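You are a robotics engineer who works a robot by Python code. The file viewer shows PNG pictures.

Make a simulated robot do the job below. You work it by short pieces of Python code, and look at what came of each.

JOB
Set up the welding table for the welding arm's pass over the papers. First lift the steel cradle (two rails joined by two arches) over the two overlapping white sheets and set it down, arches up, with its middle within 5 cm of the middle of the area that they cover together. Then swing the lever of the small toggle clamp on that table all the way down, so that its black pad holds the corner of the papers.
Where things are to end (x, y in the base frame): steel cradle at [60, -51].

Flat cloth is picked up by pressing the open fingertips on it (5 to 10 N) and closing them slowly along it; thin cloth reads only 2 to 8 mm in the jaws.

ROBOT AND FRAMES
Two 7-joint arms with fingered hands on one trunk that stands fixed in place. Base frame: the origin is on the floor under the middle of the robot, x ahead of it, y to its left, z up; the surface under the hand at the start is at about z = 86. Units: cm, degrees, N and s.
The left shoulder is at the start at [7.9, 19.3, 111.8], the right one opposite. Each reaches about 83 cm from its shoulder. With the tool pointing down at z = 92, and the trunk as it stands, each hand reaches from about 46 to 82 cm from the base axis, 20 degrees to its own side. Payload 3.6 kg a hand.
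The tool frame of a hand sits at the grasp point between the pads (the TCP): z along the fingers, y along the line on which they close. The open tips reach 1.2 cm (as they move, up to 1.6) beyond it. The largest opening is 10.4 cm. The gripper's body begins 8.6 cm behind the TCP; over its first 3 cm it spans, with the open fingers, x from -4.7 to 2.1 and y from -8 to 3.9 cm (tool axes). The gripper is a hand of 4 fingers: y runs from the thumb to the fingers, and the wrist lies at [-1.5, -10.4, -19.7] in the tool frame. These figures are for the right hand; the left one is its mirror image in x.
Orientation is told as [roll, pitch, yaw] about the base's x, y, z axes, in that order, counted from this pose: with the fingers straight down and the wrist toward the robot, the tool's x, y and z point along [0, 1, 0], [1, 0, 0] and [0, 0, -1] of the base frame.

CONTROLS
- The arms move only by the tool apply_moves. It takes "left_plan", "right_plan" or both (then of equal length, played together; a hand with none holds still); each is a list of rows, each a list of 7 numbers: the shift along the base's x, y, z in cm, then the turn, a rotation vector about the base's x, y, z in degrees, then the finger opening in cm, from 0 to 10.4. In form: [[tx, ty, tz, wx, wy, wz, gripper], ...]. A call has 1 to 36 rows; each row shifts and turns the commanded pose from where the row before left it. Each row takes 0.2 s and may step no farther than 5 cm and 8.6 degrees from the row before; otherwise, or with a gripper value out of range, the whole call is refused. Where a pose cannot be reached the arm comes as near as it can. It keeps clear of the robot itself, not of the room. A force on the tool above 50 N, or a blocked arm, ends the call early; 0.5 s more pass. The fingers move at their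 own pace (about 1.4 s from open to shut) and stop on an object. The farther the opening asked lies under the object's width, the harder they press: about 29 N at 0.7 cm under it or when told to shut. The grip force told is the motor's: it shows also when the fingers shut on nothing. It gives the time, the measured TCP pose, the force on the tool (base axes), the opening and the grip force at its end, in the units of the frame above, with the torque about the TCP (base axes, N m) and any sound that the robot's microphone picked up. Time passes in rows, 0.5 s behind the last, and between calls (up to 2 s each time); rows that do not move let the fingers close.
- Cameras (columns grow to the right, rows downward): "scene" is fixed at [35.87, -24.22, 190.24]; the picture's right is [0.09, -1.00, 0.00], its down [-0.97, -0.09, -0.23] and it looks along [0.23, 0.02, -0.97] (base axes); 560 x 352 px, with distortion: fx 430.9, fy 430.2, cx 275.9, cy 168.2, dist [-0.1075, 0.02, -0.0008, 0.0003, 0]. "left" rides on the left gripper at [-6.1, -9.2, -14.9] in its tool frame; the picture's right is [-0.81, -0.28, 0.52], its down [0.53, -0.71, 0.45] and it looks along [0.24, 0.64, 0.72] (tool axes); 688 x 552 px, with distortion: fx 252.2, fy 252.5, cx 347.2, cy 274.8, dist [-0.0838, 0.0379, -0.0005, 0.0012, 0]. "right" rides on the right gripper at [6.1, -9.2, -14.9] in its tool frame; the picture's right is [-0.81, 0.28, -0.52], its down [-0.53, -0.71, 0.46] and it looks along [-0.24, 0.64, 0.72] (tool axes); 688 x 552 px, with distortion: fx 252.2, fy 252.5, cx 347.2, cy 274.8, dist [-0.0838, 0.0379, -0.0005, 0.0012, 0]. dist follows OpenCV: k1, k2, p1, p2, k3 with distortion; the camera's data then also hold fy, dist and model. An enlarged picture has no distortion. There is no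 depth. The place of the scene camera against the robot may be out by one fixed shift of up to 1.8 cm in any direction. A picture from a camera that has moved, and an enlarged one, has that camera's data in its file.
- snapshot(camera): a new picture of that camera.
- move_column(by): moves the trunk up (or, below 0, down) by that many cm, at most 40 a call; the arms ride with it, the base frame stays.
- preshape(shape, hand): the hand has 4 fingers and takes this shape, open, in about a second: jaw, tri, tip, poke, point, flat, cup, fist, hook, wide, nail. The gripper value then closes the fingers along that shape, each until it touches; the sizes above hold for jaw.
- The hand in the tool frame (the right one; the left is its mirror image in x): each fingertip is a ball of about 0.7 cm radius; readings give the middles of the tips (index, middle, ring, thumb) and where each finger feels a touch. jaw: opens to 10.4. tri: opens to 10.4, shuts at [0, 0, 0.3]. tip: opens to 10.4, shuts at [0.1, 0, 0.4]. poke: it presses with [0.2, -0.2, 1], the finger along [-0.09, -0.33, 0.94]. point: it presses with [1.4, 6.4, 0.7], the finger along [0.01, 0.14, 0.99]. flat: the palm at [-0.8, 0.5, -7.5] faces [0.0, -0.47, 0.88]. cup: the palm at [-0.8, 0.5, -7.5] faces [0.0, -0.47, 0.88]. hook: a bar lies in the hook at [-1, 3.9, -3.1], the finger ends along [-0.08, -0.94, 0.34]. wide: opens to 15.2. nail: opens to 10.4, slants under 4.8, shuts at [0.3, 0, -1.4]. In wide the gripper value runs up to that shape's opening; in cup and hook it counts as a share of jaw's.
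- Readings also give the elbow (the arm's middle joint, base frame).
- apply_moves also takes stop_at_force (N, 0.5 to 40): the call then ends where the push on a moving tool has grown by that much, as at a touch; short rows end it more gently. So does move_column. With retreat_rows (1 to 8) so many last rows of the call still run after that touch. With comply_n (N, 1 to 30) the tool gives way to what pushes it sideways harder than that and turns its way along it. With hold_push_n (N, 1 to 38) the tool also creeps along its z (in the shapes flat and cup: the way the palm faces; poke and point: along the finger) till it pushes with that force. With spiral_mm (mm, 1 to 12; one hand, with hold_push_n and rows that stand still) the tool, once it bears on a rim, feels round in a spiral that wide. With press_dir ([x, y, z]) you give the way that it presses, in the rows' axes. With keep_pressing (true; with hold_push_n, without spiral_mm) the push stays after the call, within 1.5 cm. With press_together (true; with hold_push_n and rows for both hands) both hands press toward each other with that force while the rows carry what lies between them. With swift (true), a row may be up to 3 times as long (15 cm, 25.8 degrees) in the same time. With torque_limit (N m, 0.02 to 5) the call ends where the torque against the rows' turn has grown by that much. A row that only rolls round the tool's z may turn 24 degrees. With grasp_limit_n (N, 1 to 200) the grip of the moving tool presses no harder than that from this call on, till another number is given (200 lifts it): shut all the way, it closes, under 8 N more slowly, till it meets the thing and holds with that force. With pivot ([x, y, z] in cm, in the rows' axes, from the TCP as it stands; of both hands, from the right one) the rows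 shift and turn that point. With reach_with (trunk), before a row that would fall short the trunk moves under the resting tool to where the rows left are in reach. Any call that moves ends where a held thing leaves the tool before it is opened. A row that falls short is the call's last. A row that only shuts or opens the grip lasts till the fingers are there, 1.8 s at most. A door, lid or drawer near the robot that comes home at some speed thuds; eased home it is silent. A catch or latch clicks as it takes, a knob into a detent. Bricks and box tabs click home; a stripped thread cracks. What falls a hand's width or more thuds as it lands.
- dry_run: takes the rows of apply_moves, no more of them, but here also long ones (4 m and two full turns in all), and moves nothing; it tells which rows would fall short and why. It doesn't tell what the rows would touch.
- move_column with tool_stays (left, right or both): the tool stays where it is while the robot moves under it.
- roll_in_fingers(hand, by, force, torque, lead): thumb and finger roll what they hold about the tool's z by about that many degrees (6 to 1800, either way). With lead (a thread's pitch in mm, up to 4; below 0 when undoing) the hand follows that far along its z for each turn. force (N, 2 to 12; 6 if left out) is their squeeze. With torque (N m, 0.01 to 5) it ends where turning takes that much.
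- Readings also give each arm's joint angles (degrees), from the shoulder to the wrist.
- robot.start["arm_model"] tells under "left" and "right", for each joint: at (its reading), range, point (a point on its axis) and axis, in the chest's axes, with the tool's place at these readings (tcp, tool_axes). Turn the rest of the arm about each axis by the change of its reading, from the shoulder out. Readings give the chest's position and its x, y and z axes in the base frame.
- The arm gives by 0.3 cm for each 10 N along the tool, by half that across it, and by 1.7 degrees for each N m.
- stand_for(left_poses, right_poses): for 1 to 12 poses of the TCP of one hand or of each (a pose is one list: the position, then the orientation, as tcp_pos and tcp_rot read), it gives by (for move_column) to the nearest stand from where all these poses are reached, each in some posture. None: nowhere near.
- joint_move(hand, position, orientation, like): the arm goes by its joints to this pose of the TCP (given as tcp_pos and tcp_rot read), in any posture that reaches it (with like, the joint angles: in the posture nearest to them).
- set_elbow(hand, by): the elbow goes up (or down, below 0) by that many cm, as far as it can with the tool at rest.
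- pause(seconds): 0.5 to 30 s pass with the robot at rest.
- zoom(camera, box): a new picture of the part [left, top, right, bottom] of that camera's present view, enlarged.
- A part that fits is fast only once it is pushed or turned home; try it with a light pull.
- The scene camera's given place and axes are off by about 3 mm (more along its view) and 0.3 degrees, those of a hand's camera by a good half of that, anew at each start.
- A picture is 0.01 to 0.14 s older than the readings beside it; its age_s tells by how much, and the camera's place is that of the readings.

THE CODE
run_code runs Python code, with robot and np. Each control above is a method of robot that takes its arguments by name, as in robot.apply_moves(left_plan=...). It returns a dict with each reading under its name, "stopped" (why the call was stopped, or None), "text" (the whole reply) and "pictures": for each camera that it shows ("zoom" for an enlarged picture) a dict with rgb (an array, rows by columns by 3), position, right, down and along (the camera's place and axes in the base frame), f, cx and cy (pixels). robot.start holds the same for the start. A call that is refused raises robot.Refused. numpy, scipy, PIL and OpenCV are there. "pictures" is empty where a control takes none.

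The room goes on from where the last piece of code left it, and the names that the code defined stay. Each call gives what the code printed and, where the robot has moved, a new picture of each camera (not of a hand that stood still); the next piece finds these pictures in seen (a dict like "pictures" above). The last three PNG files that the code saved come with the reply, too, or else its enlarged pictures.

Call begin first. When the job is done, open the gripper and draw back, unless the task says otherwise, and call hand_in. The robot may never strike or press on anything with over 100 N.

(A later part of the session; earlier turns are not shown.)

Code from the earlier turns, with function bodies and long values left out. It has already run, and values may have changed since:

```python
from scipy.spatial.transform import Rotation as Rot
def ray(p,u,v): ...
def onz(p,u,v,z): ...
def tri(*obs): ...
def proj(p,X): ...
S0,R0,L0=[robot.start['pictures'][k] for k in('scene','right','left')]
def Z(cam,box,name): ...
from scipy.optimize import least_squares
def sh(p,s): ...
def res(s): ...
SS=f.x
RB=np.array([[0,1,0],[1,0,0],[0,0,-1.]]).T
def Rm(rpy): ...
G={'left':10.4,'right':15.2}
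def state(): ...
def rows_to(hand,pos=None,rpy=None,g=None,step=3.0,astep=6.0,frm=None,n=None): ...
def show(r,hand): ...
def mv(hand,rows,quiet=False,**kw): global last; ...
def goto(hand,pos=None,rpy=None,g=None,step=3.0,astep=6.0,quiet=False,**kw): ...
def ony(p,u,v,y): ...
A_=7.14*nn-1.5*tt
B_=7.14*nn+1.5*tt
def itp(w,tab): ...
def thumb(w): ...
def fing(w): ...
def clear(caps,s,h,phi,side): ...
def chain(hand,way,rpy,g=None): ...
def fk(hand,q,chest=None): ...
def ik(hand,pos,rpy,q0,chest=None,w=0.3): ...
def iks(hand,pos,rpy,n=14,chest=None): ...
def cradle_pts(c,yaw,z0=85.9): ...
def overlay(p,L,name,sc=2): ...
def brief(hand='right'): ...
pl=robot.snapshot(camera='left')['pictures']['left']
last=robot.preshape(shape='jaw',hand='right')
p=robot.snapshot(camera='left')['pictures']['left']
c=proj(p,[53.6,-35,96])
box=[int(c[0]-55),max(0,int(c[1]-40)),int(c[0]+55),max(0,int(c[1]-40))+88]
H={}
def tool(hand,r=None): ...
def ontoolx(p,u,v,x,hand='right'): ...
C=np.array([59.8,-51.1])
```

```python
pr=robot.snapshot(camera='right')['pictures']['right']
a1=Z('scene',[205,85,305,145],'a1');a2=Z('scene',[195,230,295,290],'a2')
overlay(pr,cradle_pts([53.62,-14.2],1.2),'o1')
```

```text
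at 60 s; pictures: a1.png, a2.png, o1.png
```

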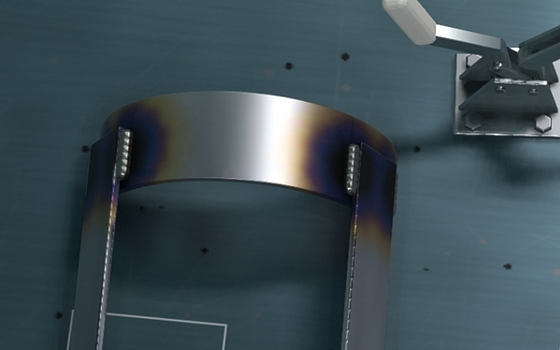

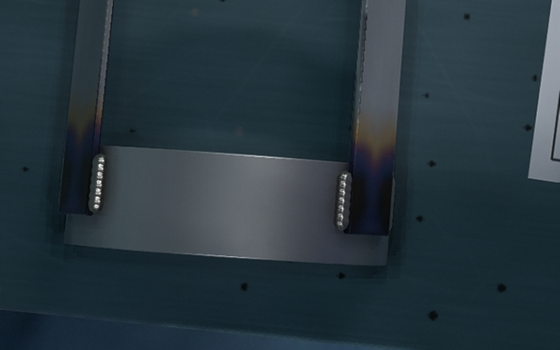

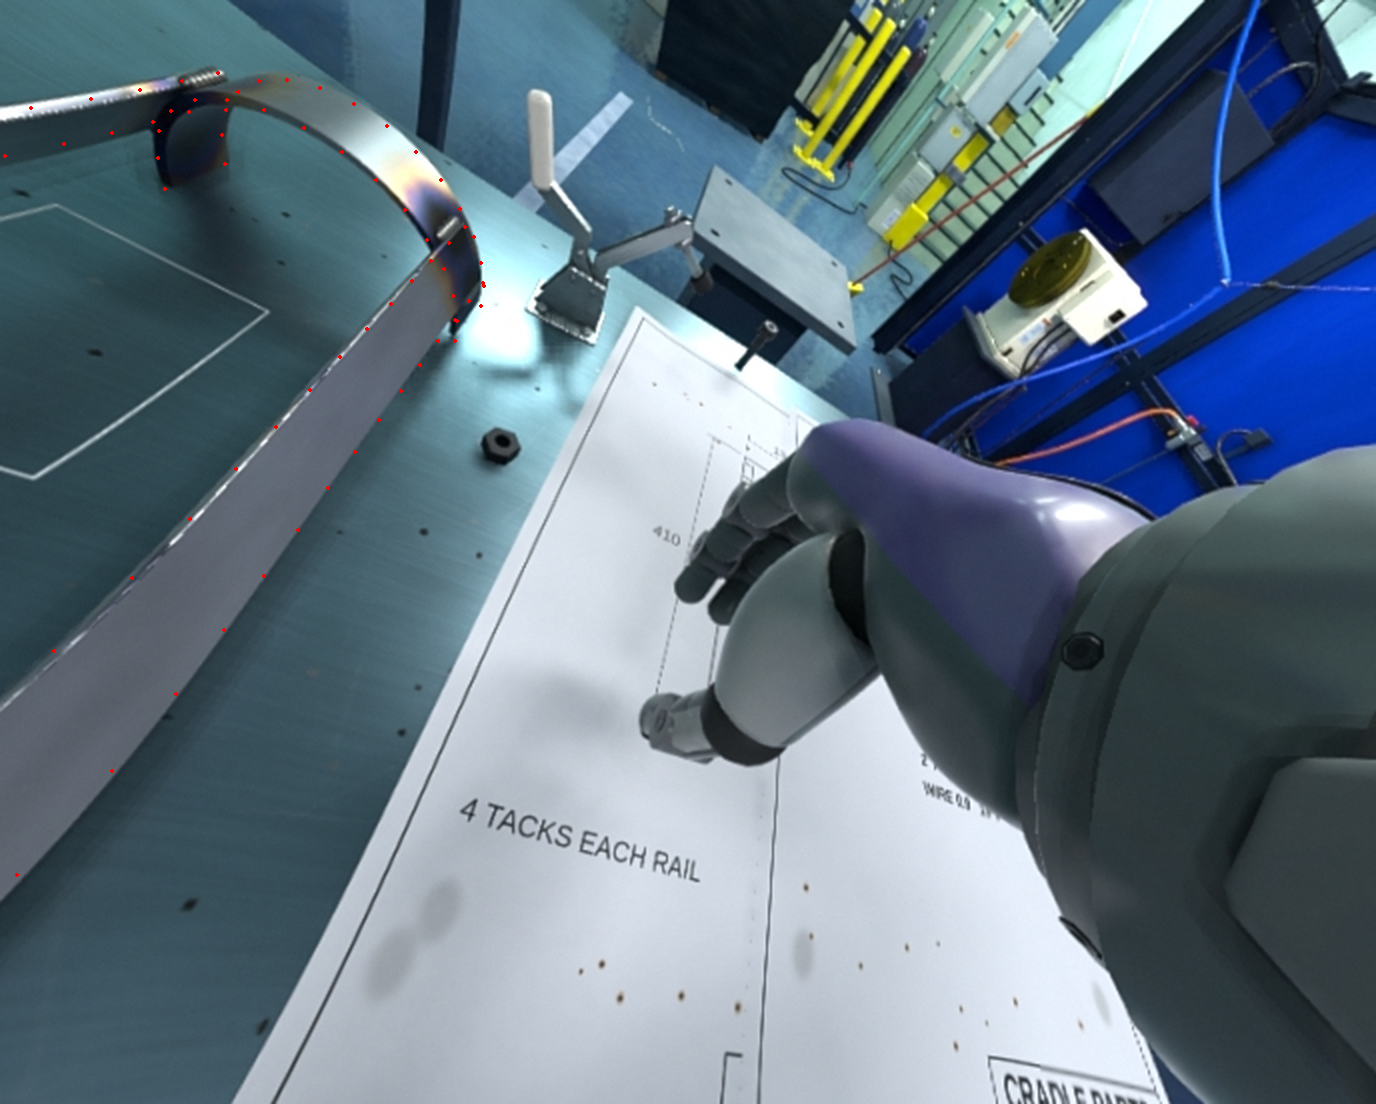

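```python
Y=-88.35
print(robot.dry_run(right_plan=chain('right',[[53.6,-35,97],[54.1,-20.4,97],[54.1,-20.4,89.4],[54.1,-20.4,94],[53,-40,94],[60.3,-57,94],[60.3,-57,89.4]],[[0,0,-10],[0,0,Y],[0,0,Y],[0,12,Y],[0,12,Y],[0,12,Y],[0,10,Y]]))['text'])
goto('right',[53.6,-35,97],[0,0,-10],g=4.5,quiet=True)
goto('right',[54.1,-22,97],[0,0,Y],quiet=True)
goto('right',[54.1,-20.4,93.5],[0,0,Y],step=1,quiet=True);brief()
```

```text
every row is in reach
right fingertips at the last pose, as now bent (base frame): [[61.0, -59.4, 88.5], [59.3, -59.5, 88.5], [57.7, -59.7, 88.9], [60.3, -54.2, 89.5]]
None [54.42, -20.6, 93.66] [-0.1, 0.0, -88.4] F [-0.3, -0.5, -0.4] M [0.0, 0.02, 0.0] w 4.41 gf 0.1
    tips [[0.62, 2.99, 0.42], [-1.09, 2.99, 0.36], [-2.67, 3.01, -0.02], [-0.01, -2.92, 0.29]] touch None
at 65 s; pictures: scene, right
```

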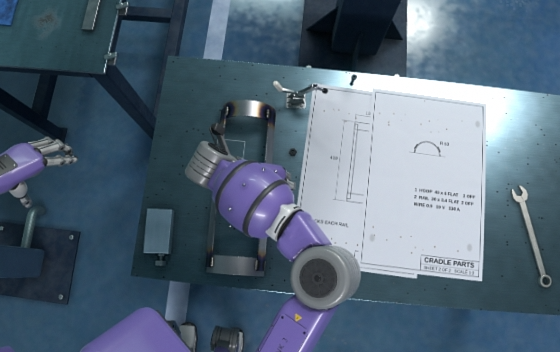

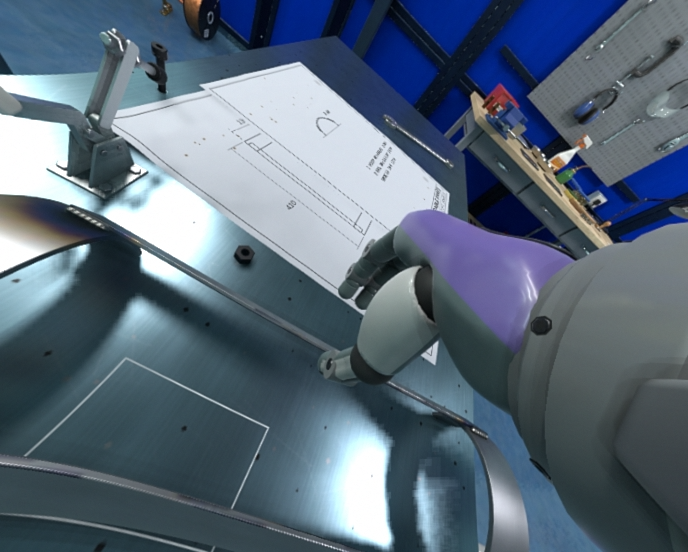

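```python
goto('right',[54.15,-20.42,89.45],[0,0,Y],step=0.5,quiet=True,stop_at_force=4);brief()
e=np.array([54.1,-20.4,89.4])-last['right_tcp_pos'];print(e)
if np.linalg.norm(e)>0.12:
    mv('right',[[*(e*0.7),0,0,0,4.5]]+[[0,0,0,0,0,0,4.5]],quiet=True);brief()
for g in (2.5,1.2):
    mv('right',[[0,0,0,0,0,0,g]]*2,quiet=True);brief()
```

```text
None [53.98, -20.24, 89.44] [0.0, 0.1, -88.4] F [0.6, -0.7, 0.3] M [0.0, -0.03, 0.01] w 4.41 gf 0.1
    tips [[0.62, 2.99, 0.42], [-1.09, 2.99, 0.36], [-2.67, 3.01, -0.02], [-0.01, -2.92, 0.29]] touch None
[ 0.12 -0.16 -0.04]
None [54.06, -20.38, 89.48] [0.0, 0.1, -88.4] F [0.4, -0.9, -0.5] M [0.01, 0.01, 0.02] w 4.41 gf 0.1
    tips [[0.62, 2.99, 0.42], [-1.09, 2.99, 0.36], [-2.67, 3.01, -0.02], [-0.01, -2.92, 0.29]] touch None
None [54.06, -20.38, 89.47] [0.0, 0.1, -88.5] F [0.3, -0.9, 0.3] M [0.01, 0.0, 0.0] w 2.31 gf 0.0
    tips [[0.58, 1.91, 0.31], [-1.04, 1.9, 0.38], [-2.72, 2.05, -0.1], [0.02, -1.91, 0.26]] touch None
None [54.06, -20.4, 89.46] [0.0, 0.1, -88.5] F [-0.2, 0.5, -0.8] M [-0.01, -0.02, 0.01] w 1.29 gf 0.1
    tips [[0.61, 1.26, 0.44], [-1.14, 1.25, 0.41], [-2.72, 1.36, 0.03], [-0.03, -1.34, 0.32]] touch None
at 70 s; pictures: scene, right
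```

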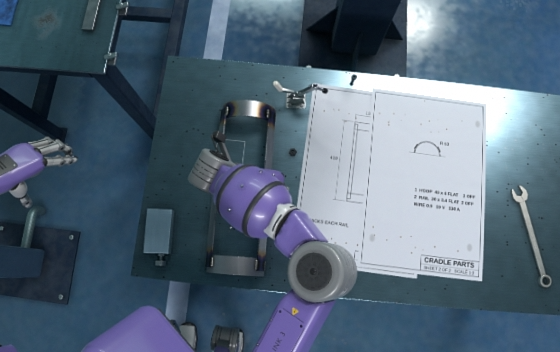

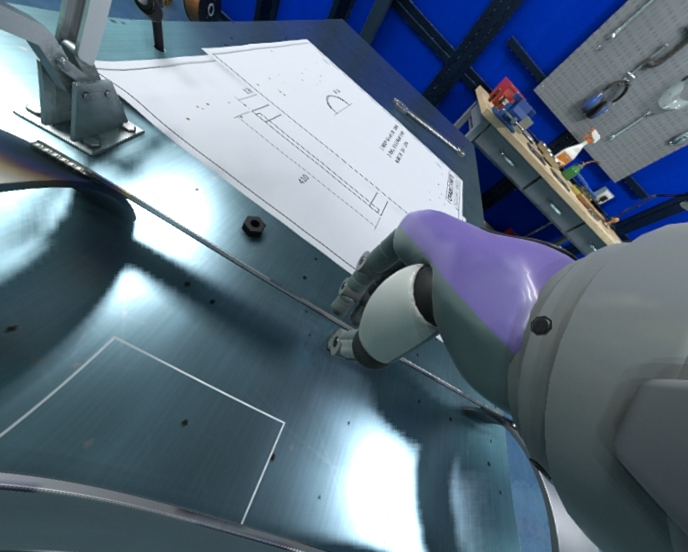

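```python
mv('right',[[0,0,0,0,0,0,0]]*4,quiet=True);brief()
for k in range(3):
    mv('right',[[0,0,0.15,0,0,0,0]]*3+[[0,0,0,0,0,0,0]]*3,quiet=True);brief()
t2=Z('left',[370,120,688,260],'t2')
```

```text
None [54.08, -20.4, 89.45] [0.2, -1.2, -87.8] F [0.7, -1.2, -0.1] M [-0.84, 0.09, 0.28] w 0.48 gf 28.7
    tips [[0.59, 0.72, 0.4], [-1.11, 0.95, 0.39], [-2.69, 0.61, 0.04], [0.05, -0.9, 0.19]] touch [[0.47, 0.38, 0.58], [-1.45, 0.63, 1.09], [-2.99, 0.36, 0.59], [0.02, -1.03, -1.33]]
None [54.01, -20.49, 89.36] [0.2, -1.1, -88.0] F [-0.5, 0.1, -7.6] M [-0.71, 0.0, 0.2] w 0.46 gf 28.8
    tips [[0.59, 0.72, 0.4], [-1.19, 0.92, 0.39], [-2.68, 0.59, 0.03], [0.05, -0.9, 0.19]] touch [[0.54, 0.34, 0.54], [-1.52, 0.63, 1.02], [-2.92, 0.25, 0.62], [0.0, -1.11, -1.3]]
None [54.23, -20.54, 90.0] [0.1, -1.0, -88.3] F [0.7, 0.9, -11.2] M [-0.68, 0.09, 0.03] w 0.41 gf 28.9
    tips [[0.66, 0.69, 0.42], [-1.1, 0.68, 0.25], [-2.62, 0.33, -0.14], [0.16, -0.91, 0.2]] touch [[0.66, 0.39, 0.59], [-0.76, 0.49, 1.04], [-2.92, -0.05, 0.32], [0.06, -1.01, -1.19]]
None [54.09, -20.43, 90.9] [0.4, -0.1, -88.5] F [-0.4, -0.4, -10.8] M [-0.68, 0.03, -0.01] w 0.41 gf 28.9
    tips [[0.66, 0.69, 0.42], [-1.12, 0.8, 0.26], [-2.67, 0.42, -0.1], [0.0, -0.84, 0.14]] touch [[0.75, 0.39, 0.61], [-0.67, 0.54, 1.01], [-2.64, -0.1, 0.13], [-0.11, -0.96, -1.19]]
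at 76 s; pictures: scene, right, t2.png
```

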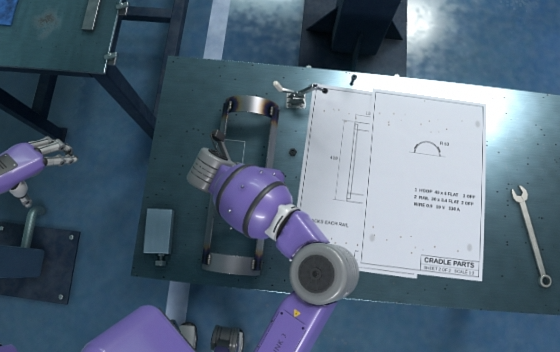

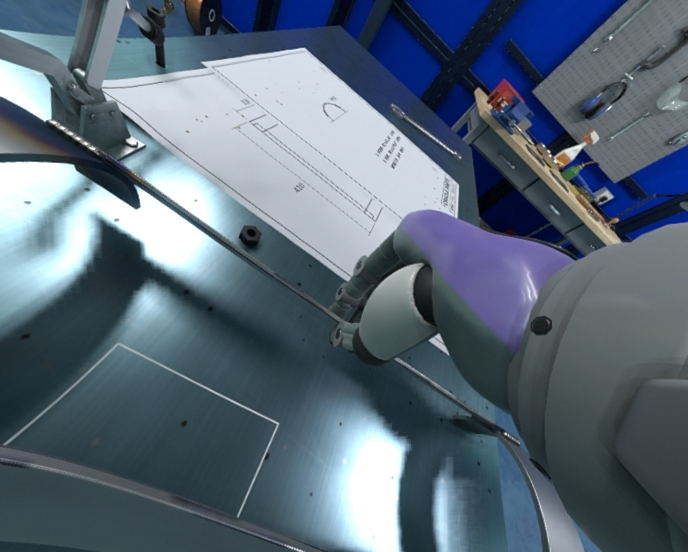

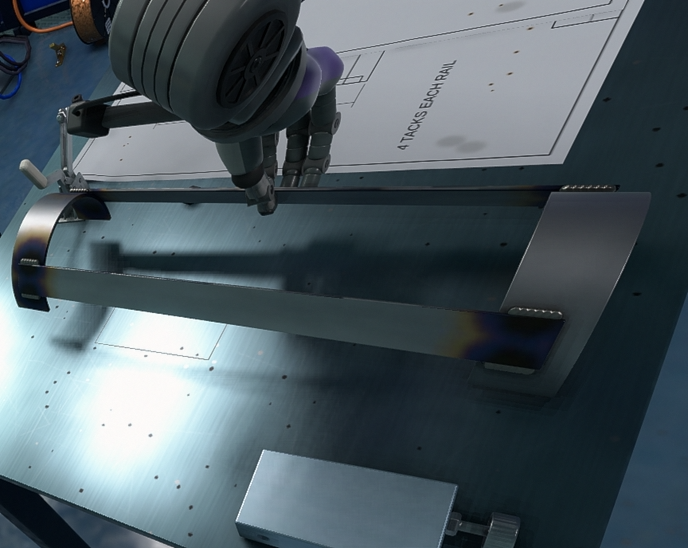

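```python
last=robot.pause(seconds=3);brief()
a1=Z('scene',[205,80,305,140],'a1');a2=Z('scene',[190,230,290,290],'a2')
t2=Z('left',[370,120,688,260],'t2')
```

```text
None [54.04, -20.45, 90.91] [0.2, 0.2, -88.4] F [-0.7, 1.1, -11.7] M [-0.71, -0.02, -0.02] w 0.41 gf 29.2
    tips [[0.66, 0.69, 0.42], [-1.12, 0.8, 0.26], [-2.67, 0.42, -0.1], [0.0, -0.84, 0.14]] touch [[0.75, 0.35, 0.6], [-0.73, 0.47, 0.95], [-2.64, -0.05, 0.23], [-0.01, -0.96, -1.21]]
at 79 s; pictures: scene, a1.png, a2.png, t2.png
```

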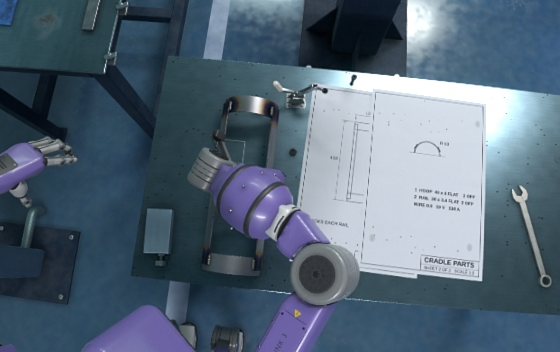

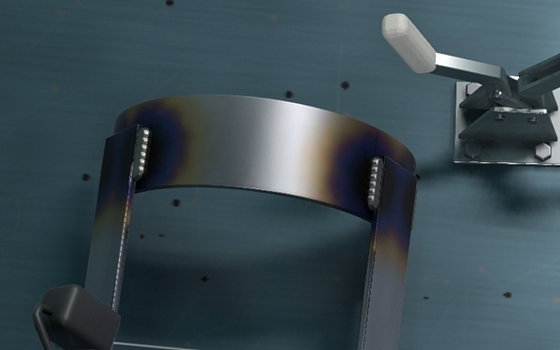

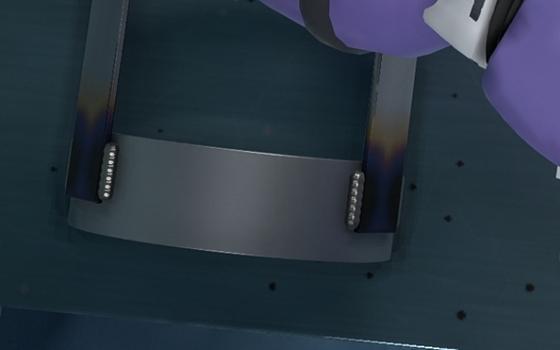

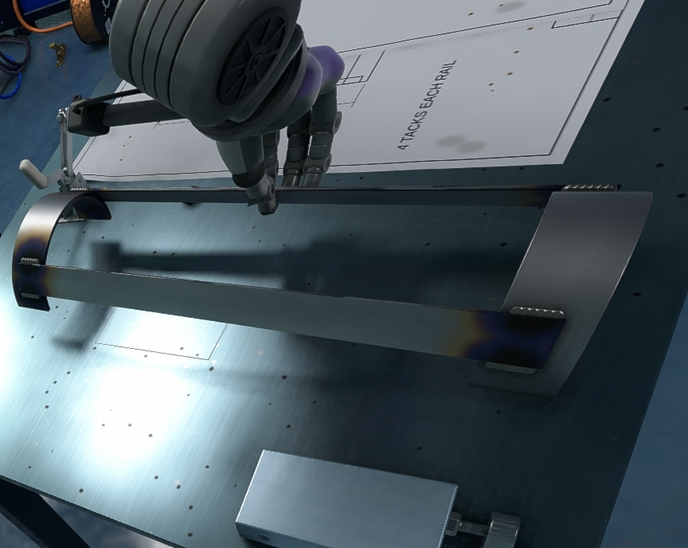

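```python
def fitpose(obs,x0):
    def f(x):
        R=Rm(x[3:]).as_matrix()
        return np.concatenate([proj(sh(p,SS),R@np.array(X)+x[:3])-[u,v] for p,X,u,v in obs])
    s=least_squares(f,x0);return s.x,s.fun
Lh=19.2
obs=[(a1,(Lh,B_[0],B_[1]),139,124),(a1,(Lh,-B_[0],B_[1]),384,156),(a1,(Lh,A_[0],A_[1]),106,137),(a1,(Lh,-A_[0],A_[1]),416,170),
(a2,(-Lh,B_[0],B_[1]),99,202),(a2,(-Lh,-B_[0],B_[1]),359,232),(a2,(-Lh,A_[0],A_[1]),66,196),(a2,(-Lh,-A_[0],A_[1]),398,233),
(t2,(-Lh,B_[0],B_[1]),566,318),(t2,(-Lh,A_[0],A_[1]),541,368),(t2,(Lh,B_[0],B_[1]),21,263),(t2,(Lh,A_[0],A_[1]),20,293),(t2,(-Lh,-B_[0],B_[1]),620,186)]
x,rs=fitpose(obs,[53.6,-14.2,87,0,0,0]);print(x,rs.round(1))
def feet(x): 
    R=Rm(x[3:]).as_matrix();return np.array([R@np.array([a,b,0])+x[:3] for a in(20.5,-20.5) for b in(6.8,-6.8)])
print(feet(x))
T,R=tool('right');Rc=R.T@Rm(x[3:]).as_matrix();pc=R.T@(x[:3]-T)
def hand_for(c,rpy):
    Rw=Rm(rpy).as_matrix();Rh=Rw@Rc.T;return np.array(c)-Rh@pc,Rot.from_matrix(Rh@RB.T).as_euler('xyz',degrees=True)
print(hand_for([53,-14.5,90],[0,0,0]))
print(hand_for([59.8,-51.1,85.9],[0,0,0]))
```

```text
[ 54.08 -14.07  87.44   3.67  -3.08  -0.99] [-2.6 -0.6  1.  -1.7 -2.7  1.1  1.6  7.2 -2.   1.9  3.3  1.  -1.   0.4
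  1.7  0.1 -2.9  0.1 -4.2  0.7 -2.5 -1.8 -0.7 -1.7 -0.8 -2.9]
[[ 74.64  -7.64  88.97]
 [ 74.45 -21.21  88.1 ]
 [ 33.7   -6.93  86.77]
 [ 33.51 -20.5   85.9 ]]
(array([ 53.26, -20.64,  93.87]), array([ -3.05,  -3.33, -87.42]))
(array([ 60.06, -57.24,  89.77]), array([ -3.05,  -3.33, -87.42]))
at 79 s; pictures: none, as the robot has not moved
```

```python
P1,O1=hand_for([52.3,-14.5,90],[0,0,0]);O1=O1.tolist()
goto('right',[53.6,-20.5,92.2],None,step=0.25,quiet=True);brief()
goto('right',P1,O1,step=0.25,astep=0.5,quiet=True);brief()
last=robot.pause(seconds=1);brief()
t2=Z('left',[370,100,688,260],'t2')
```

```text
None [53.75, -20.4, 91.93] [0.3, 0.2, -88.4] F [0.4, -0.3, -11.5] M [-0.72, -0.02, -0.01] w 0.37 gf 28.9
    tips [[0.66, 0.69, 0.42], [-1.22, 0.67, 0.3], [-2.74, 0.42, -0.02], [0.0, -0.84, 0.14]] touch [[0.71, 0.24, 0.63], [-1.22, 0.36, 0.95], [-2.61, -0.1, 0.23], [0.07, -0.98, -1.22]]
None [52.63, -20.7, 94.02] [-3.1, -3.3, -87.2] F [0.7, 0.7, -10.8] M [-0.7, 0.04, 0.01] w 0.34 gf 28.5
    tips [[0.66, 0.69, 0.42], [-1.22, 0.67, 0.3], [-2.74, 0.42, -0.02], [0.0, -0.84, 0.14]] touch [[0.74, 0.3, 0.45], [-1.16, 0.39, 1.01], [-2.58, -0.24, 0.18], [0.05, -0.96, -1.3]]
None [52.67, -20.73, 94.03] [-3.1, -3.3, -87.2] F [-0.2, -0.2, -11.2] M [-0.68, -0.01, 0.03] w 0.34 gf 29.1
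    tips [[0.66, 0.69, 0.42], [-1.22, 0.67, 0.3], [-2.74, 0.42, -0.02], [0.0, -0.84, 0.14]] touch [[0.73, 0.27, 0.52], [-1.12, 0.42, 0.97], [-2.58, -0.16, 0.17], [-0.01, -0.95, -1.17]]
at 84 s; pictures: scene, right, t2.png
```

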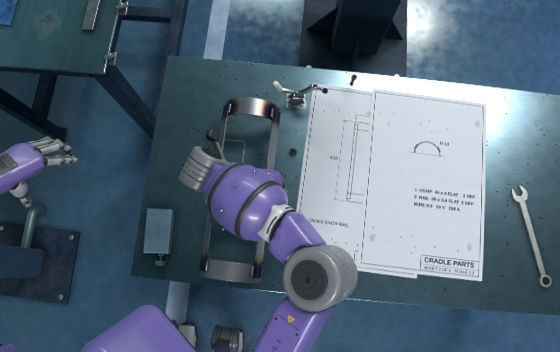

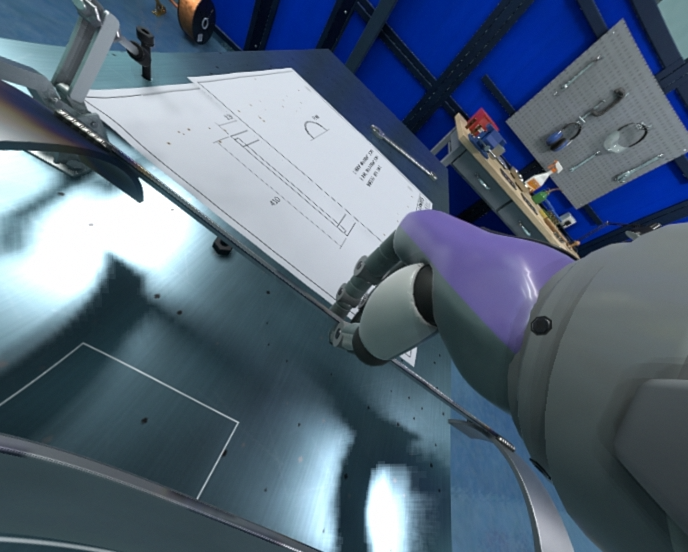

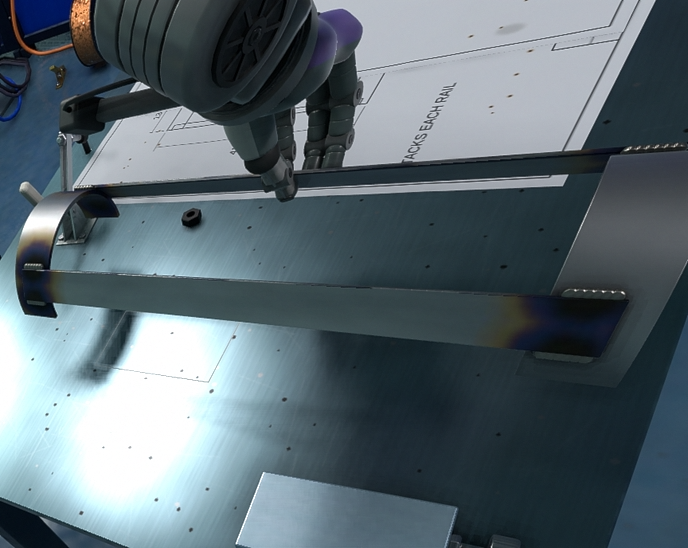

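```python
def smooth(hand,pos,rpy=None,n=20,g=None):
    row=np.array(rows_to(hand,pos,rpy,g,n=1)[0]);w=np.sin(np.pi*(np.arange(n)+.5)/n)**0.7;w/=w.sum()
    return [[*map(float,row[:6]*k),float(row[6])] for k in w]
for n_,(u,v) in dict(a=(289.5,260.5),b=(482,283),c=(313,85),d=(486,103)).items(): print(n_,onz(sh(S0,SS),u,v,85.9))
P2,_=hand_for([60,-51,90],[0,0,0])
print(robot.dry_run(right_plan=chain('right',[[53,-52,94],P2,P2-[0,0,4.3]],O1))['text'])
mv('right',smooth('right',[53,-52,94.1],O1,n=34),quiet=True);brief()
```

```text
a [ 37.63 -27.04  85.9 ]
b [ 36.05 -73.29  85.9 ]
c [ 82.52 -29.29  85.9 ]
d [ 82.18 -75.02  85.9 ]
every row is in reach
right fingertips at the last pose, as now bent (base frame): [[60.8, -57.8, 89.1], [58.9, -57.9, 89.3], [57.4, -57.6, 89.7], [60.0, -56.2, 89.3]]
None [52.66, -52.06, 93.88] [-3.1, -3.3, -87.2] F [-0.2, 0.1, -11.0] M [-0.7, -0.02, -0.04] w 0.34 gf 28.6
    tips [[0.56, 0.66, 0.25], [-0.98, 0.73, 0.29], [-2.69, 0.18, 0.03], [0.08, -0.95, 0.19]] touch [[0.61, 0.3, 0.49], [-0.66, 0.43, 0.91], [-2.76, -0.29, 0.31], [-0.03, -1.04, -1.06]]
at 92 s; pictures: scene, right
```

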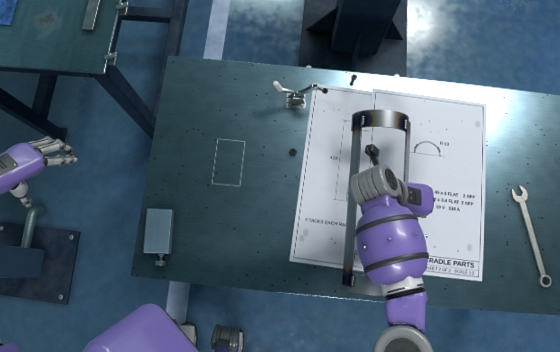

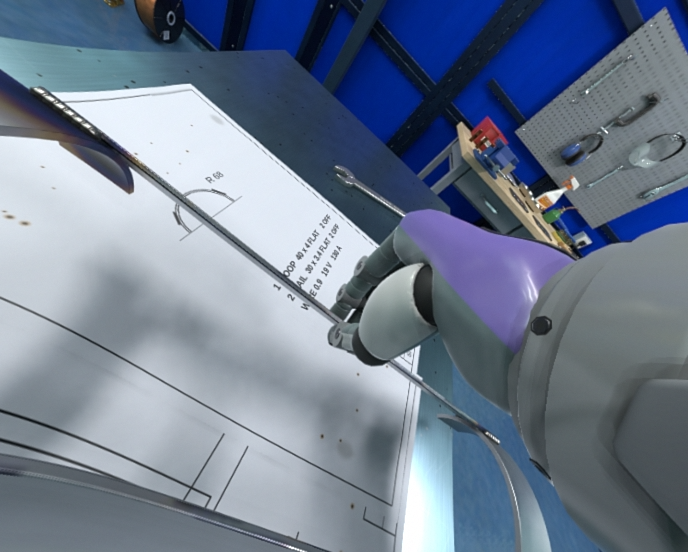

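```python
mv('right',smooth('right',[59.8,-57.0,94.0],O1,n=14),quiet=True);brief()
pr=robot.snapshot(camera='right')['pictures']['right']
def cur_pose():
    T,R=tool('right');return np.concatenate([T+R@pc,Rot.from_matrix(R@Rc).as_euler('xyz',degrees=True)])
def cradle6(x):
    R=Rm(x[3:]).as_matrix();return [[R@np.array(X)+x[:3] for X in l] for l in cradle_pts([0,0],0,0)]
xp=cur_pose();print(xp)
overlay(pr,cradle6(xp),'o1')
c=proj(sh(S0,SS),[79,-51,94]);a1=Z('scene',[int(c[0]-50),int(c[1]-25),int(c[0]+50),int(c[1]+35)],'a1')
c=proj(pl,[60,-51,92]);print(c)
t2=Z('left',[400,40,640,150],'t2')
```

```text
None [59.86, -56.75, 94.01] [-3.0, -3.2, -87.8] F [-0.1, 0.9, -11.7] M [-0.71, -0.02, 0.0] w 0.37 gf 28.4
    tips [[0.56, 0.66, 0.25], [-0.98, 0.73, 0.29], [-2.69, 0.22, -0.17], [0.02, -0.92, 0.27]] touch [[0.58, 0.23, 0.51], [-0.57, 0.45, 0.97], [-2.68, -0.35, 0.12], [0.01, -0.95, -1.14]]
[ 59.64 -50.6   90.16   0.13  -0.04  -0.38]
[517.92  44.33]
at 95 s; pictures: scene, right, o1.png, a1.png, t2.png
```

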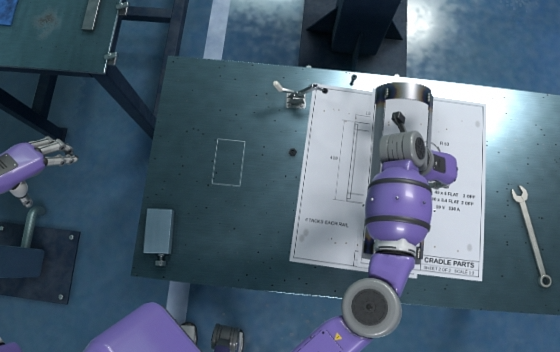

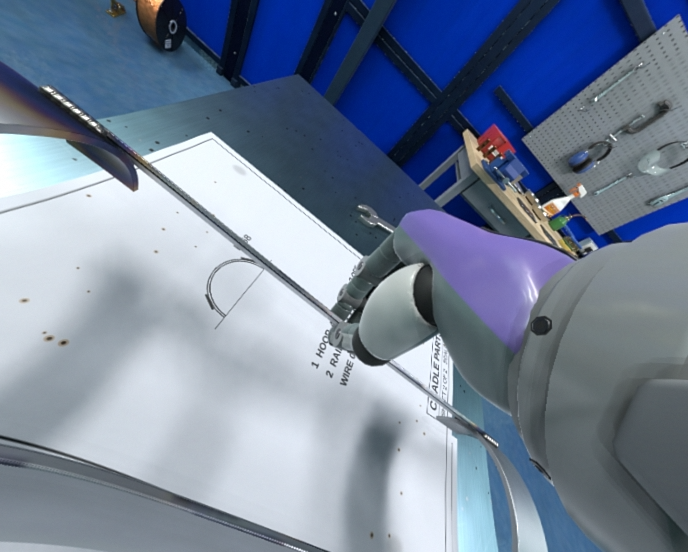

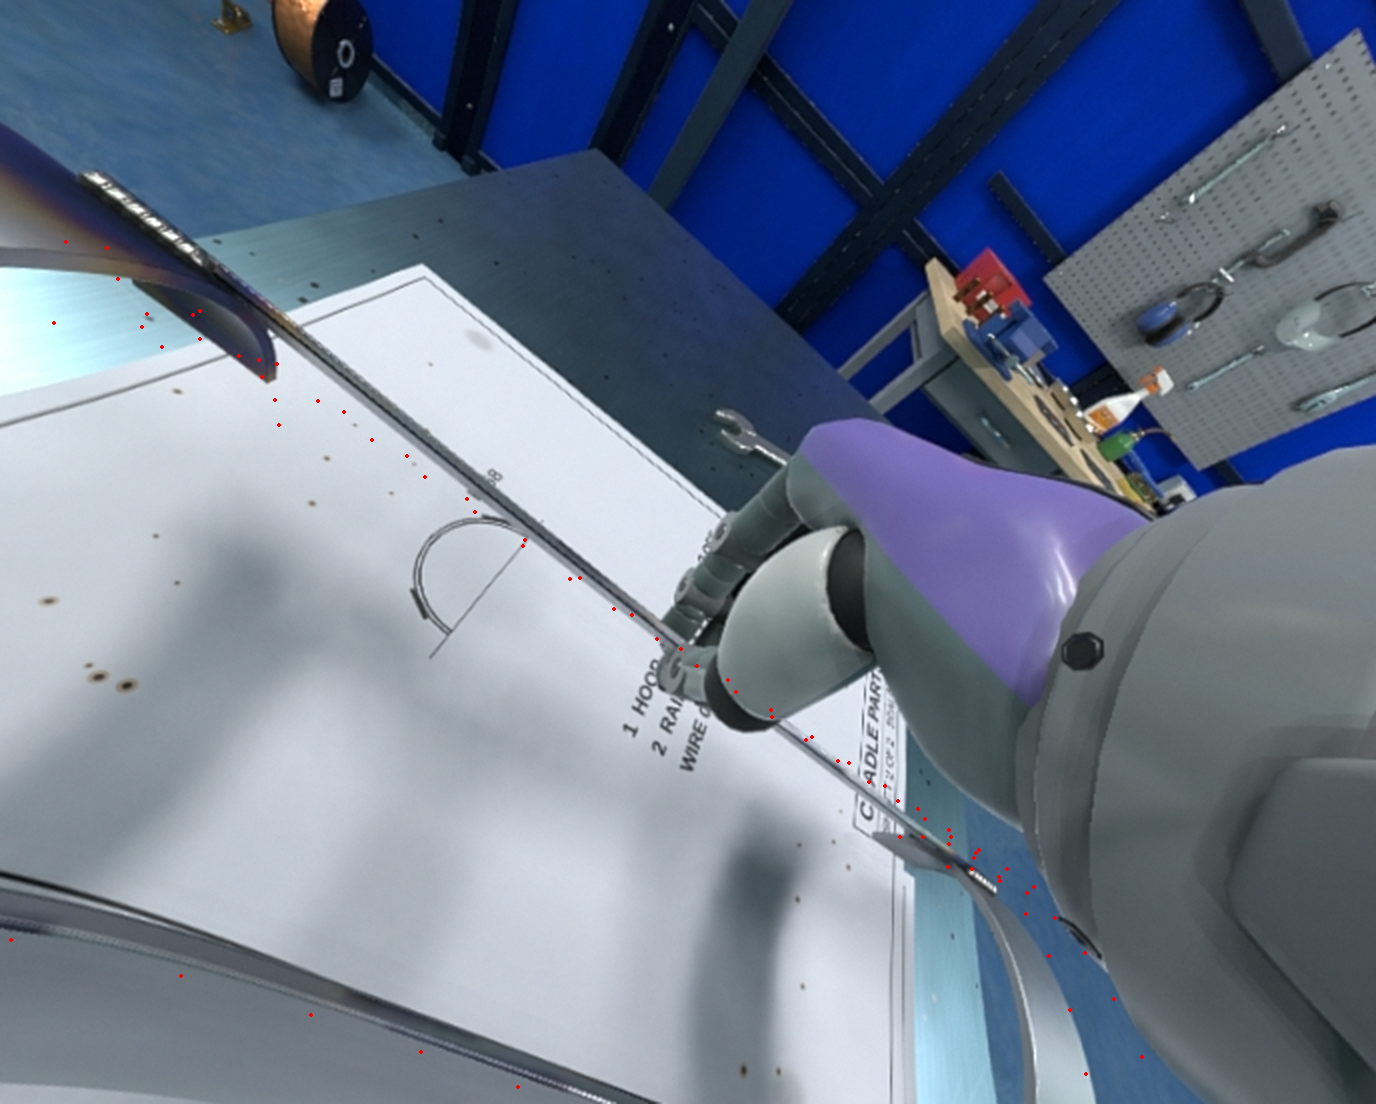

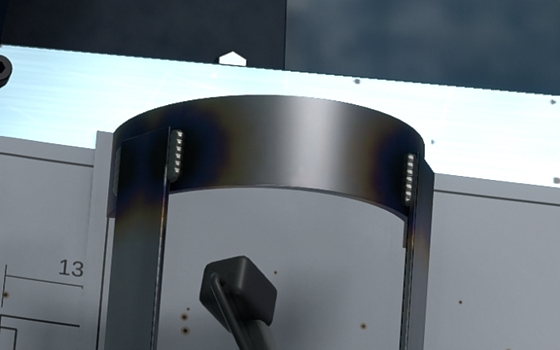

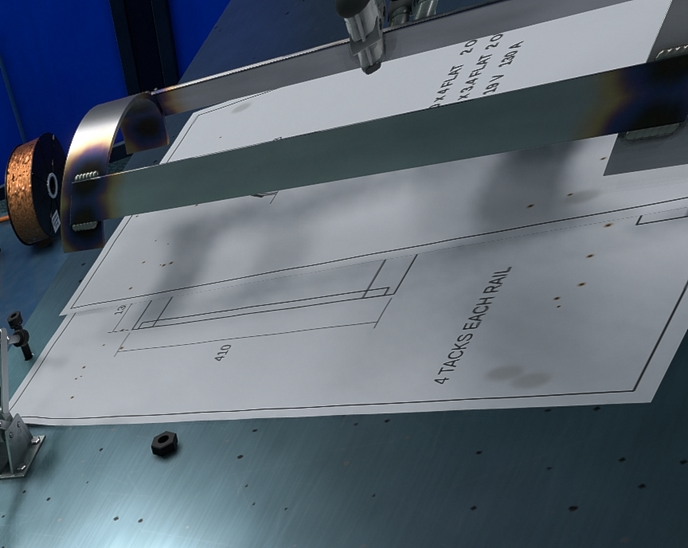

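```python
def h2(u,v): return (u/2-.5,v/2-.5)
obs=[(a1,(Lh,B_[0],B_[1]),168,126),(a1,(Lh,-B_[0],B_[1]),419,151),(a1,(Lh,A_[0],A_[1]),121,142),(a1,(Lh,-A_[0],A_[1]),434,175),
(t2,(Lh,B_[0],B_[1]),74,181),(t2,(Lh,A_[0],A_[1]),72,226),(t2,(20.5,6.8,0),63,251),(t2,(16.5,6.8,0),103,246),(t2,(-16.5,6.8,0),603,175),
(pr,(16.5,-6.6,0),*h2(272,379)),(pr,(Lh,-5.15,4.92),*h2(88,175)),(pr,(-Lh,-5.15,4.92),*h2(998,890)),(pr,(-16.5,-6.4,0),*h2(873,834))]
x,rs=fitpose(obs,xp);print(x,rs.round(1));print(feet(x))
T,R=tool('right');Rc=R.T@Rm(x[3:]).as_matrix();pc=R.T@(x[:3]-T)
print(hand_for([59.8,-51.1,85.9],[0,0,-2]))
overlay(pr,cradle6(x),'o1')
```

```text
[ 59.9  -50.82  90.16  -1.73  -5.66  -0.42] [-1.2 -0.7 -0.3 -4.9 -2.7 -0.7  2.4 -7.3 -0.3 -0.9 -0.1 -2.2  2.1  1.4
  2.5  0.7  2.7  1.   1.6  3.4  2.5  2.  -1.   0.5  0.3  3.1]
[[ 80.37 -44.18  91.98]
 [ 80.23 -57.77  92.39]
 [ 39.57 -43.88  87.94]
 [ 39.43 -57.47  88.35]]
(array([ 59.98, -57.15,  89.54]), array([ -8.57,  -1.2 , -89.08]))
at 95 s; pictures: o1.png
```

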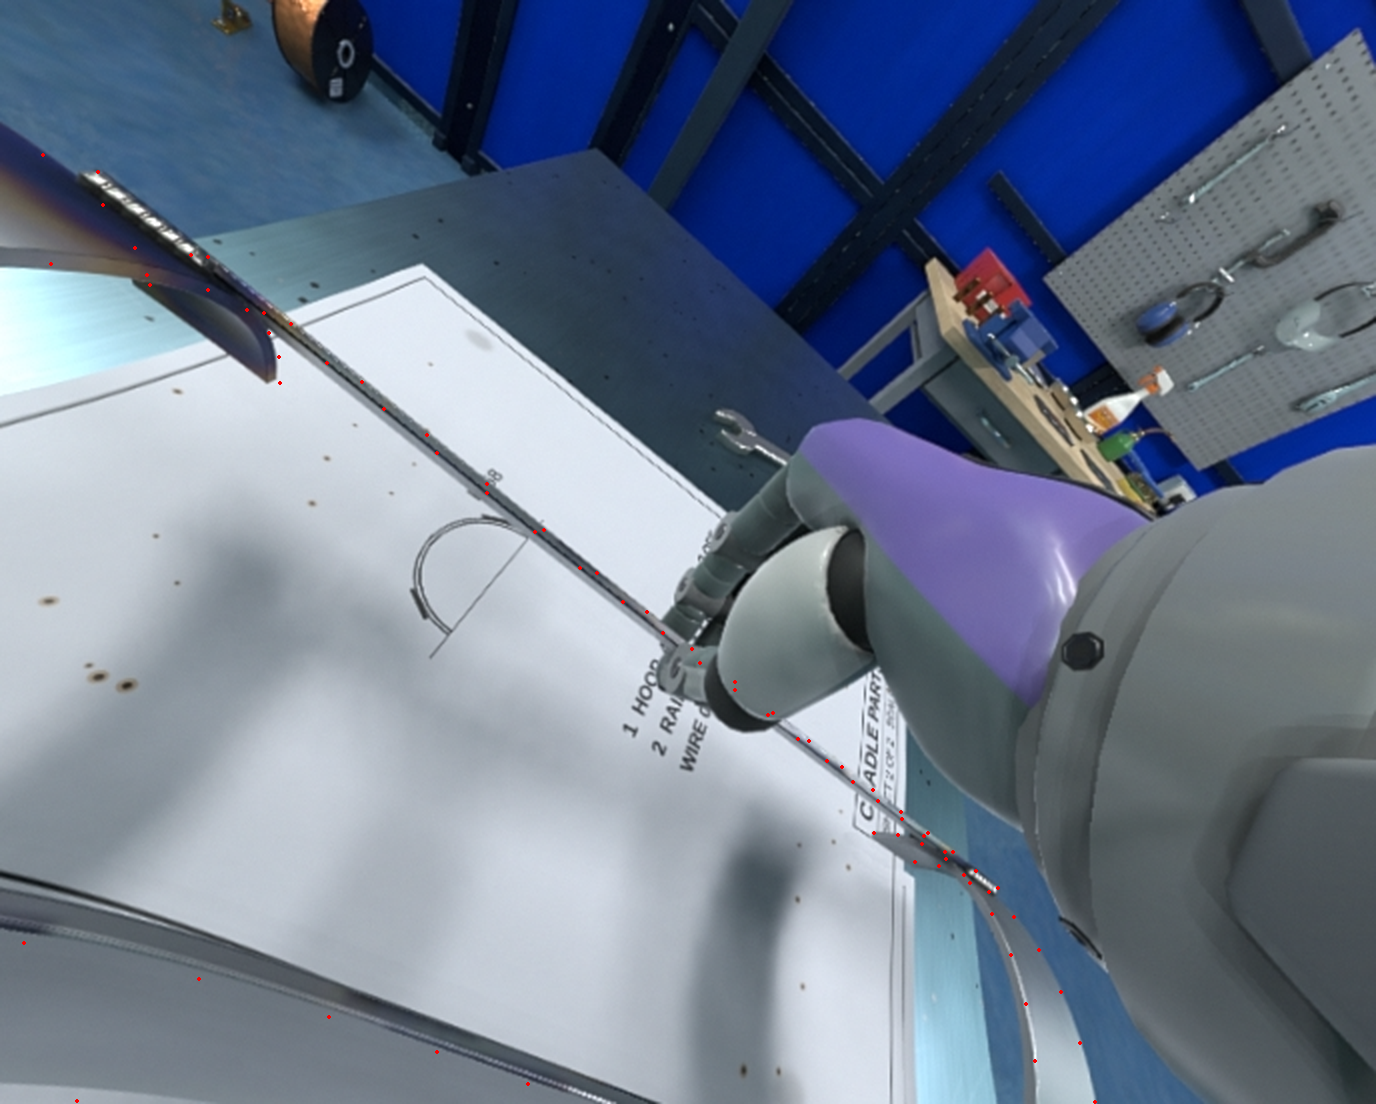

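```python
P3,O3=hand_for([59.8,-51.1,85.9],[0,0,-1]);O3=O3.tolist();print(P3,O3)
d=robot.dry_run(right_plan=chain('right',[P3+[0,0,2.0],P3-[0,0,.6]],O3));print(d['text'])
if 'every row is in reach' in d['text']:
    mv('right',smooth('right',P3+[0,0,2.0],O3,n=12),quiet=True);brief()
    mv('right',[[0,0,-0.15,0,0,0,0]]*18,quiet=True,stop_at_force=7);brief()
```

```text
[ 60.08 -57.15  89.54] [-8.574649432951562, -1.1953455650719802, -88.08070768344875]
every row is in reach
right fingertips at the last pose, as now bent (base frame): [[60.7, -57.9, 88.7], [59.1, -58.0, 88.9], [57.5, -57.6, 89.5], [60.1, -56.4, 88.8]]
None [59.95, -57.37, 91.64] [-8.7, -1.2, -88.0] F [0.1, -0.8, -11.5] M [-0.68, 0.03, -0.02] w 0.37 gf 28.4
    tips [[0.62, 0.72, 0.29], [-0.98, 0.73, 0.29], [-2.67, 0.12, -0.13], [0.02, -0.92, 0.27]] touch [[0.72, 0.4, 0.61], [-0.66, 0.44, 1.02], [-2.69, -0.21, 0.17], [0.05, -1.04, -1.09]]
stopped in row 17 (right hand): the force on the tool changed by as much as was asked; the commanded pose now lies on the row's line, as far along as the tool got [60.27, -57.29, 89.73] [-8.7, -1.1, -88.0] F [0.1, 0.8, -8.2] M [-0.68, -0.01, 0.09] w 0.41 gf 29.0
    tips [[0.49, 0.64, 0.25], [-0.98, 0.73, 0.29], [-2.64, 0.12, 0.15], [0.02, -0.92, 0.27]] touch [[0.52, 0.37, 0.49], [-0.62, 0.5, 1.02], [-2.61, -0.28, 0.19], [-0.06, -1.0, -1.06]]
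  > stopped in row 17 (right hand): the force on the tool changed by as much as was asked; the commanded pose now lies on the row's line, as far along as the tool got
at 102 s; pictures: scene, right
```

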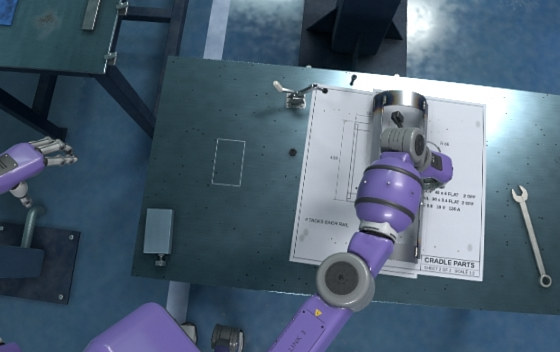

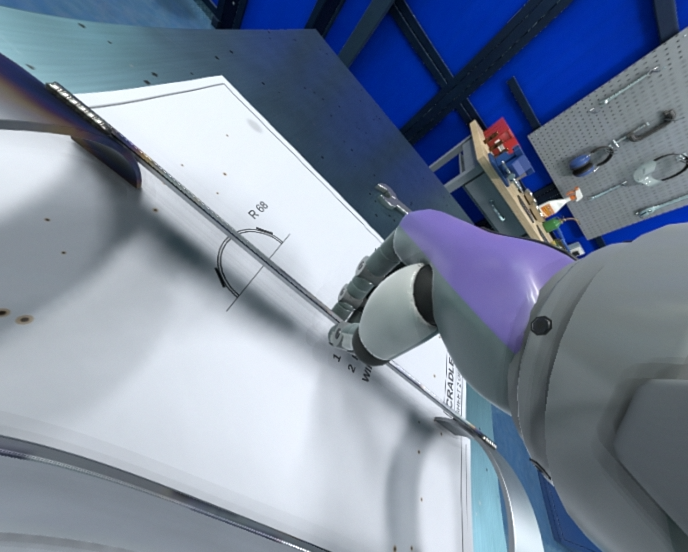

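```python
for k in range(6):
    Fz=last['right_contact_force'][2];Mx=last['right_moment'][0]
    dz=-0.1 if Fz<-3 else 0
    dw=-0.8 if Mx<-0.3 else 0
    if dz==0 and dw==0: break
    mv('right',[[0,-dw*0.0175*3.7,dz,dw,0,0,0]]+[[0,0,0,0,0,0,0]]*3,quiet=True);print(last['right_tcp_pos'],last['right_tcp_rot'],last['right_contact_force'],last['right_moment'])
```

```text
[60.22, -57.25, 89.7] [-8.5, -2.0, -87.8] [1.2, -0.1, -6.0] [-0.65, 0.05, 0.06]
[60.23, -57.22, 89.76] [-8.6, -2.5, -87.8] [1.3, -3.0, -5.2] [-0.58, -0.01, 0.02]
[60.19, -57.08, 89.68] [-8.7, -3.5, -88.0] [0.9, -1.4, -0.5] [-0.62, -0.01, 0.14]
[60.17, -57.04, 89.68] [-8.7, -4.0, -87.8] [3.5, -2.9, -0.4] [-0.53, 0.0, 0.09]
[60.15, -57.05, 89.68] [-8.8, -5.0, -87.8] [2.9, -2.7, -0.2] [-0.5, 0.06, 0.14]
[60.06, -56.91, 89.71] [-8.8, -5.6, -87.7] [1.7, -0.7, -0.6] [-0.42, 0.05, 0.07]
at 108 s; pictures: scene, right
```

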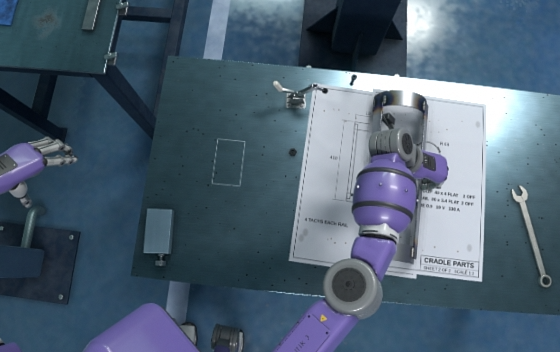

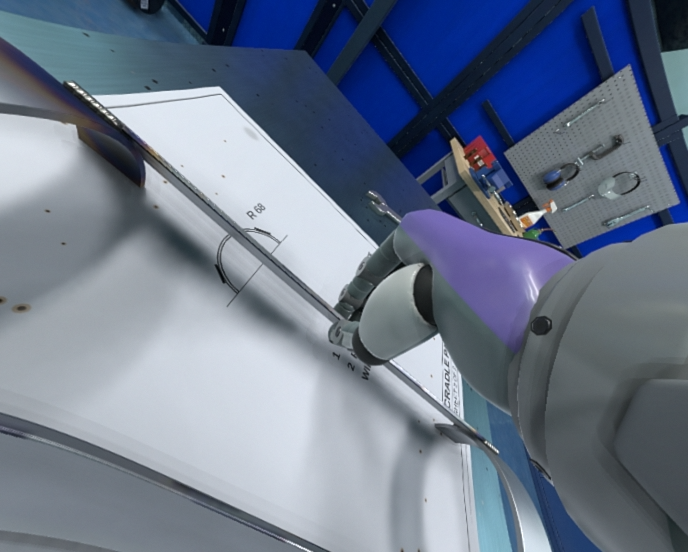

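```python
for g in (0.5,1.2,2.5,4.5):
    mv('right',[[0,0,0,0,0,0,g]]*2,quiet=True);print(last['right_gripper_width'],last['right_contact_force'],last['right_moment'],last.get('right_touch'))
mv('right',[[0,0.1,0.8,0.5,-0.5,0,4.5]]*10,quiet=True,stop_at_force=5);brief()
```

```text
0.5 [-2.4, 0.4, 1.3] [-0.02, -0.01, -0.02] [[0.75, 0.33, 0.63], None, None, [0.04, -0.69, -0.48]]
1.14 [-0.3, 0.0, -0.2] [0.03, 0.02, 0.0] None
2.44 [-1.1, -0.6, -0.9] [0.0, 0.02, -0.03] None
4.5 [1.1, 0.4, 0.3] [-0.04, 0.03, 0.02] None
None [60.27, -55.91, 97.41] [-3.6, -1.4, -88.4] F [0.6, 0.1, 0.1] M [0.01, -0.03, -0.02] w 4.51 gf 0.0
    tips [[0.62, 2.9, 0.31], [-1.04, 3.0, 0.39], [-2.73, 3.02, 0.03], [0.03, -3.09, 0.31]] touch None
at 118 s; pictures: scene, right
```

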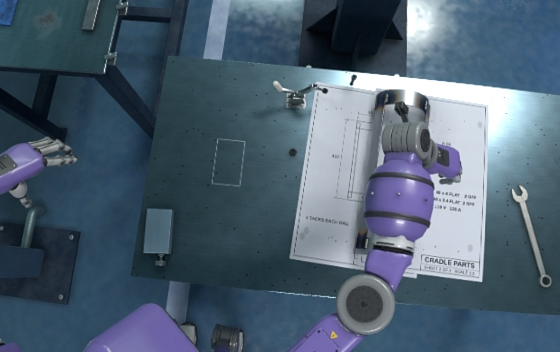

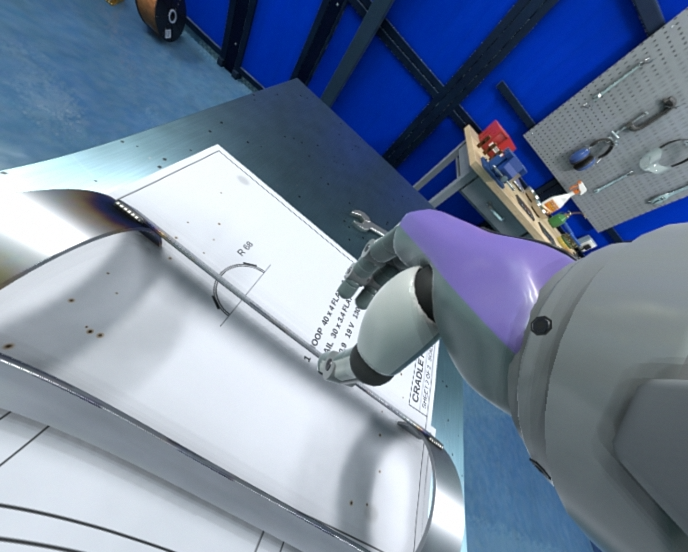

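```python
print(robot.dry_run(right_plan=chain('right',[[58,-50,104],[58,-20,102]],[[0,0,-70],[0,0,-30]]))['text'])
goto('right',[58,-50,104],[0,0,-70],quiet=True)
goto('right',[58,-20,102],[0,0,-30])
b1=Z('scene',[255,60,365,130],'b1')
pr=robot.snapshot(camera='right')['pictures']['right']
c=proj(pr,[78,-26,91]);print(c)
b2=Z('right',[int(c[0]-75),int(c[1]-60),int(c[0]+75),int(c[1]+60)],'b2')
b3=Z('scene',[280,70,500,295],'b3')
```

```text
every row is in reach
right fingertips at the last pose, as now bent (base frame): [[60.7, -21.0, 101.5], [59.9, -22.5, 101.5], [59.1, -24.0, 101.9], [55.2, -18.5, 101.6]]
stopped: None | t 121.5
  right tcp_pos [58.27, -20.35, 102.12]
  right tcp_rot [-0.2, -0.3, -30.1]
  right contact_force [-0.3, 0.5, -0.7]
  right moment [-0.01, -0.04, -0.04]
  right gripper_width 4.51
  right grasp_force 0.1
  right fingertips [[0.62, 2.9, 0.31], [-1.04, 3.0, 0.39], [-2.73, 3.02, 0.03], [0.03, -3.09, 0.31]]
  right joint angles [147.9, 43.8, -104.9, 103.2, 71.5, -87.7, 87.8]
  right elbow [30.35, -38.81, 120.96]
  > right joints allow a turn about the tool's z of: [100.0, -160.0]
[316.94 219.86]
at 121 s; pictures: scene, right, b1.png, b2.png, b3.png
```

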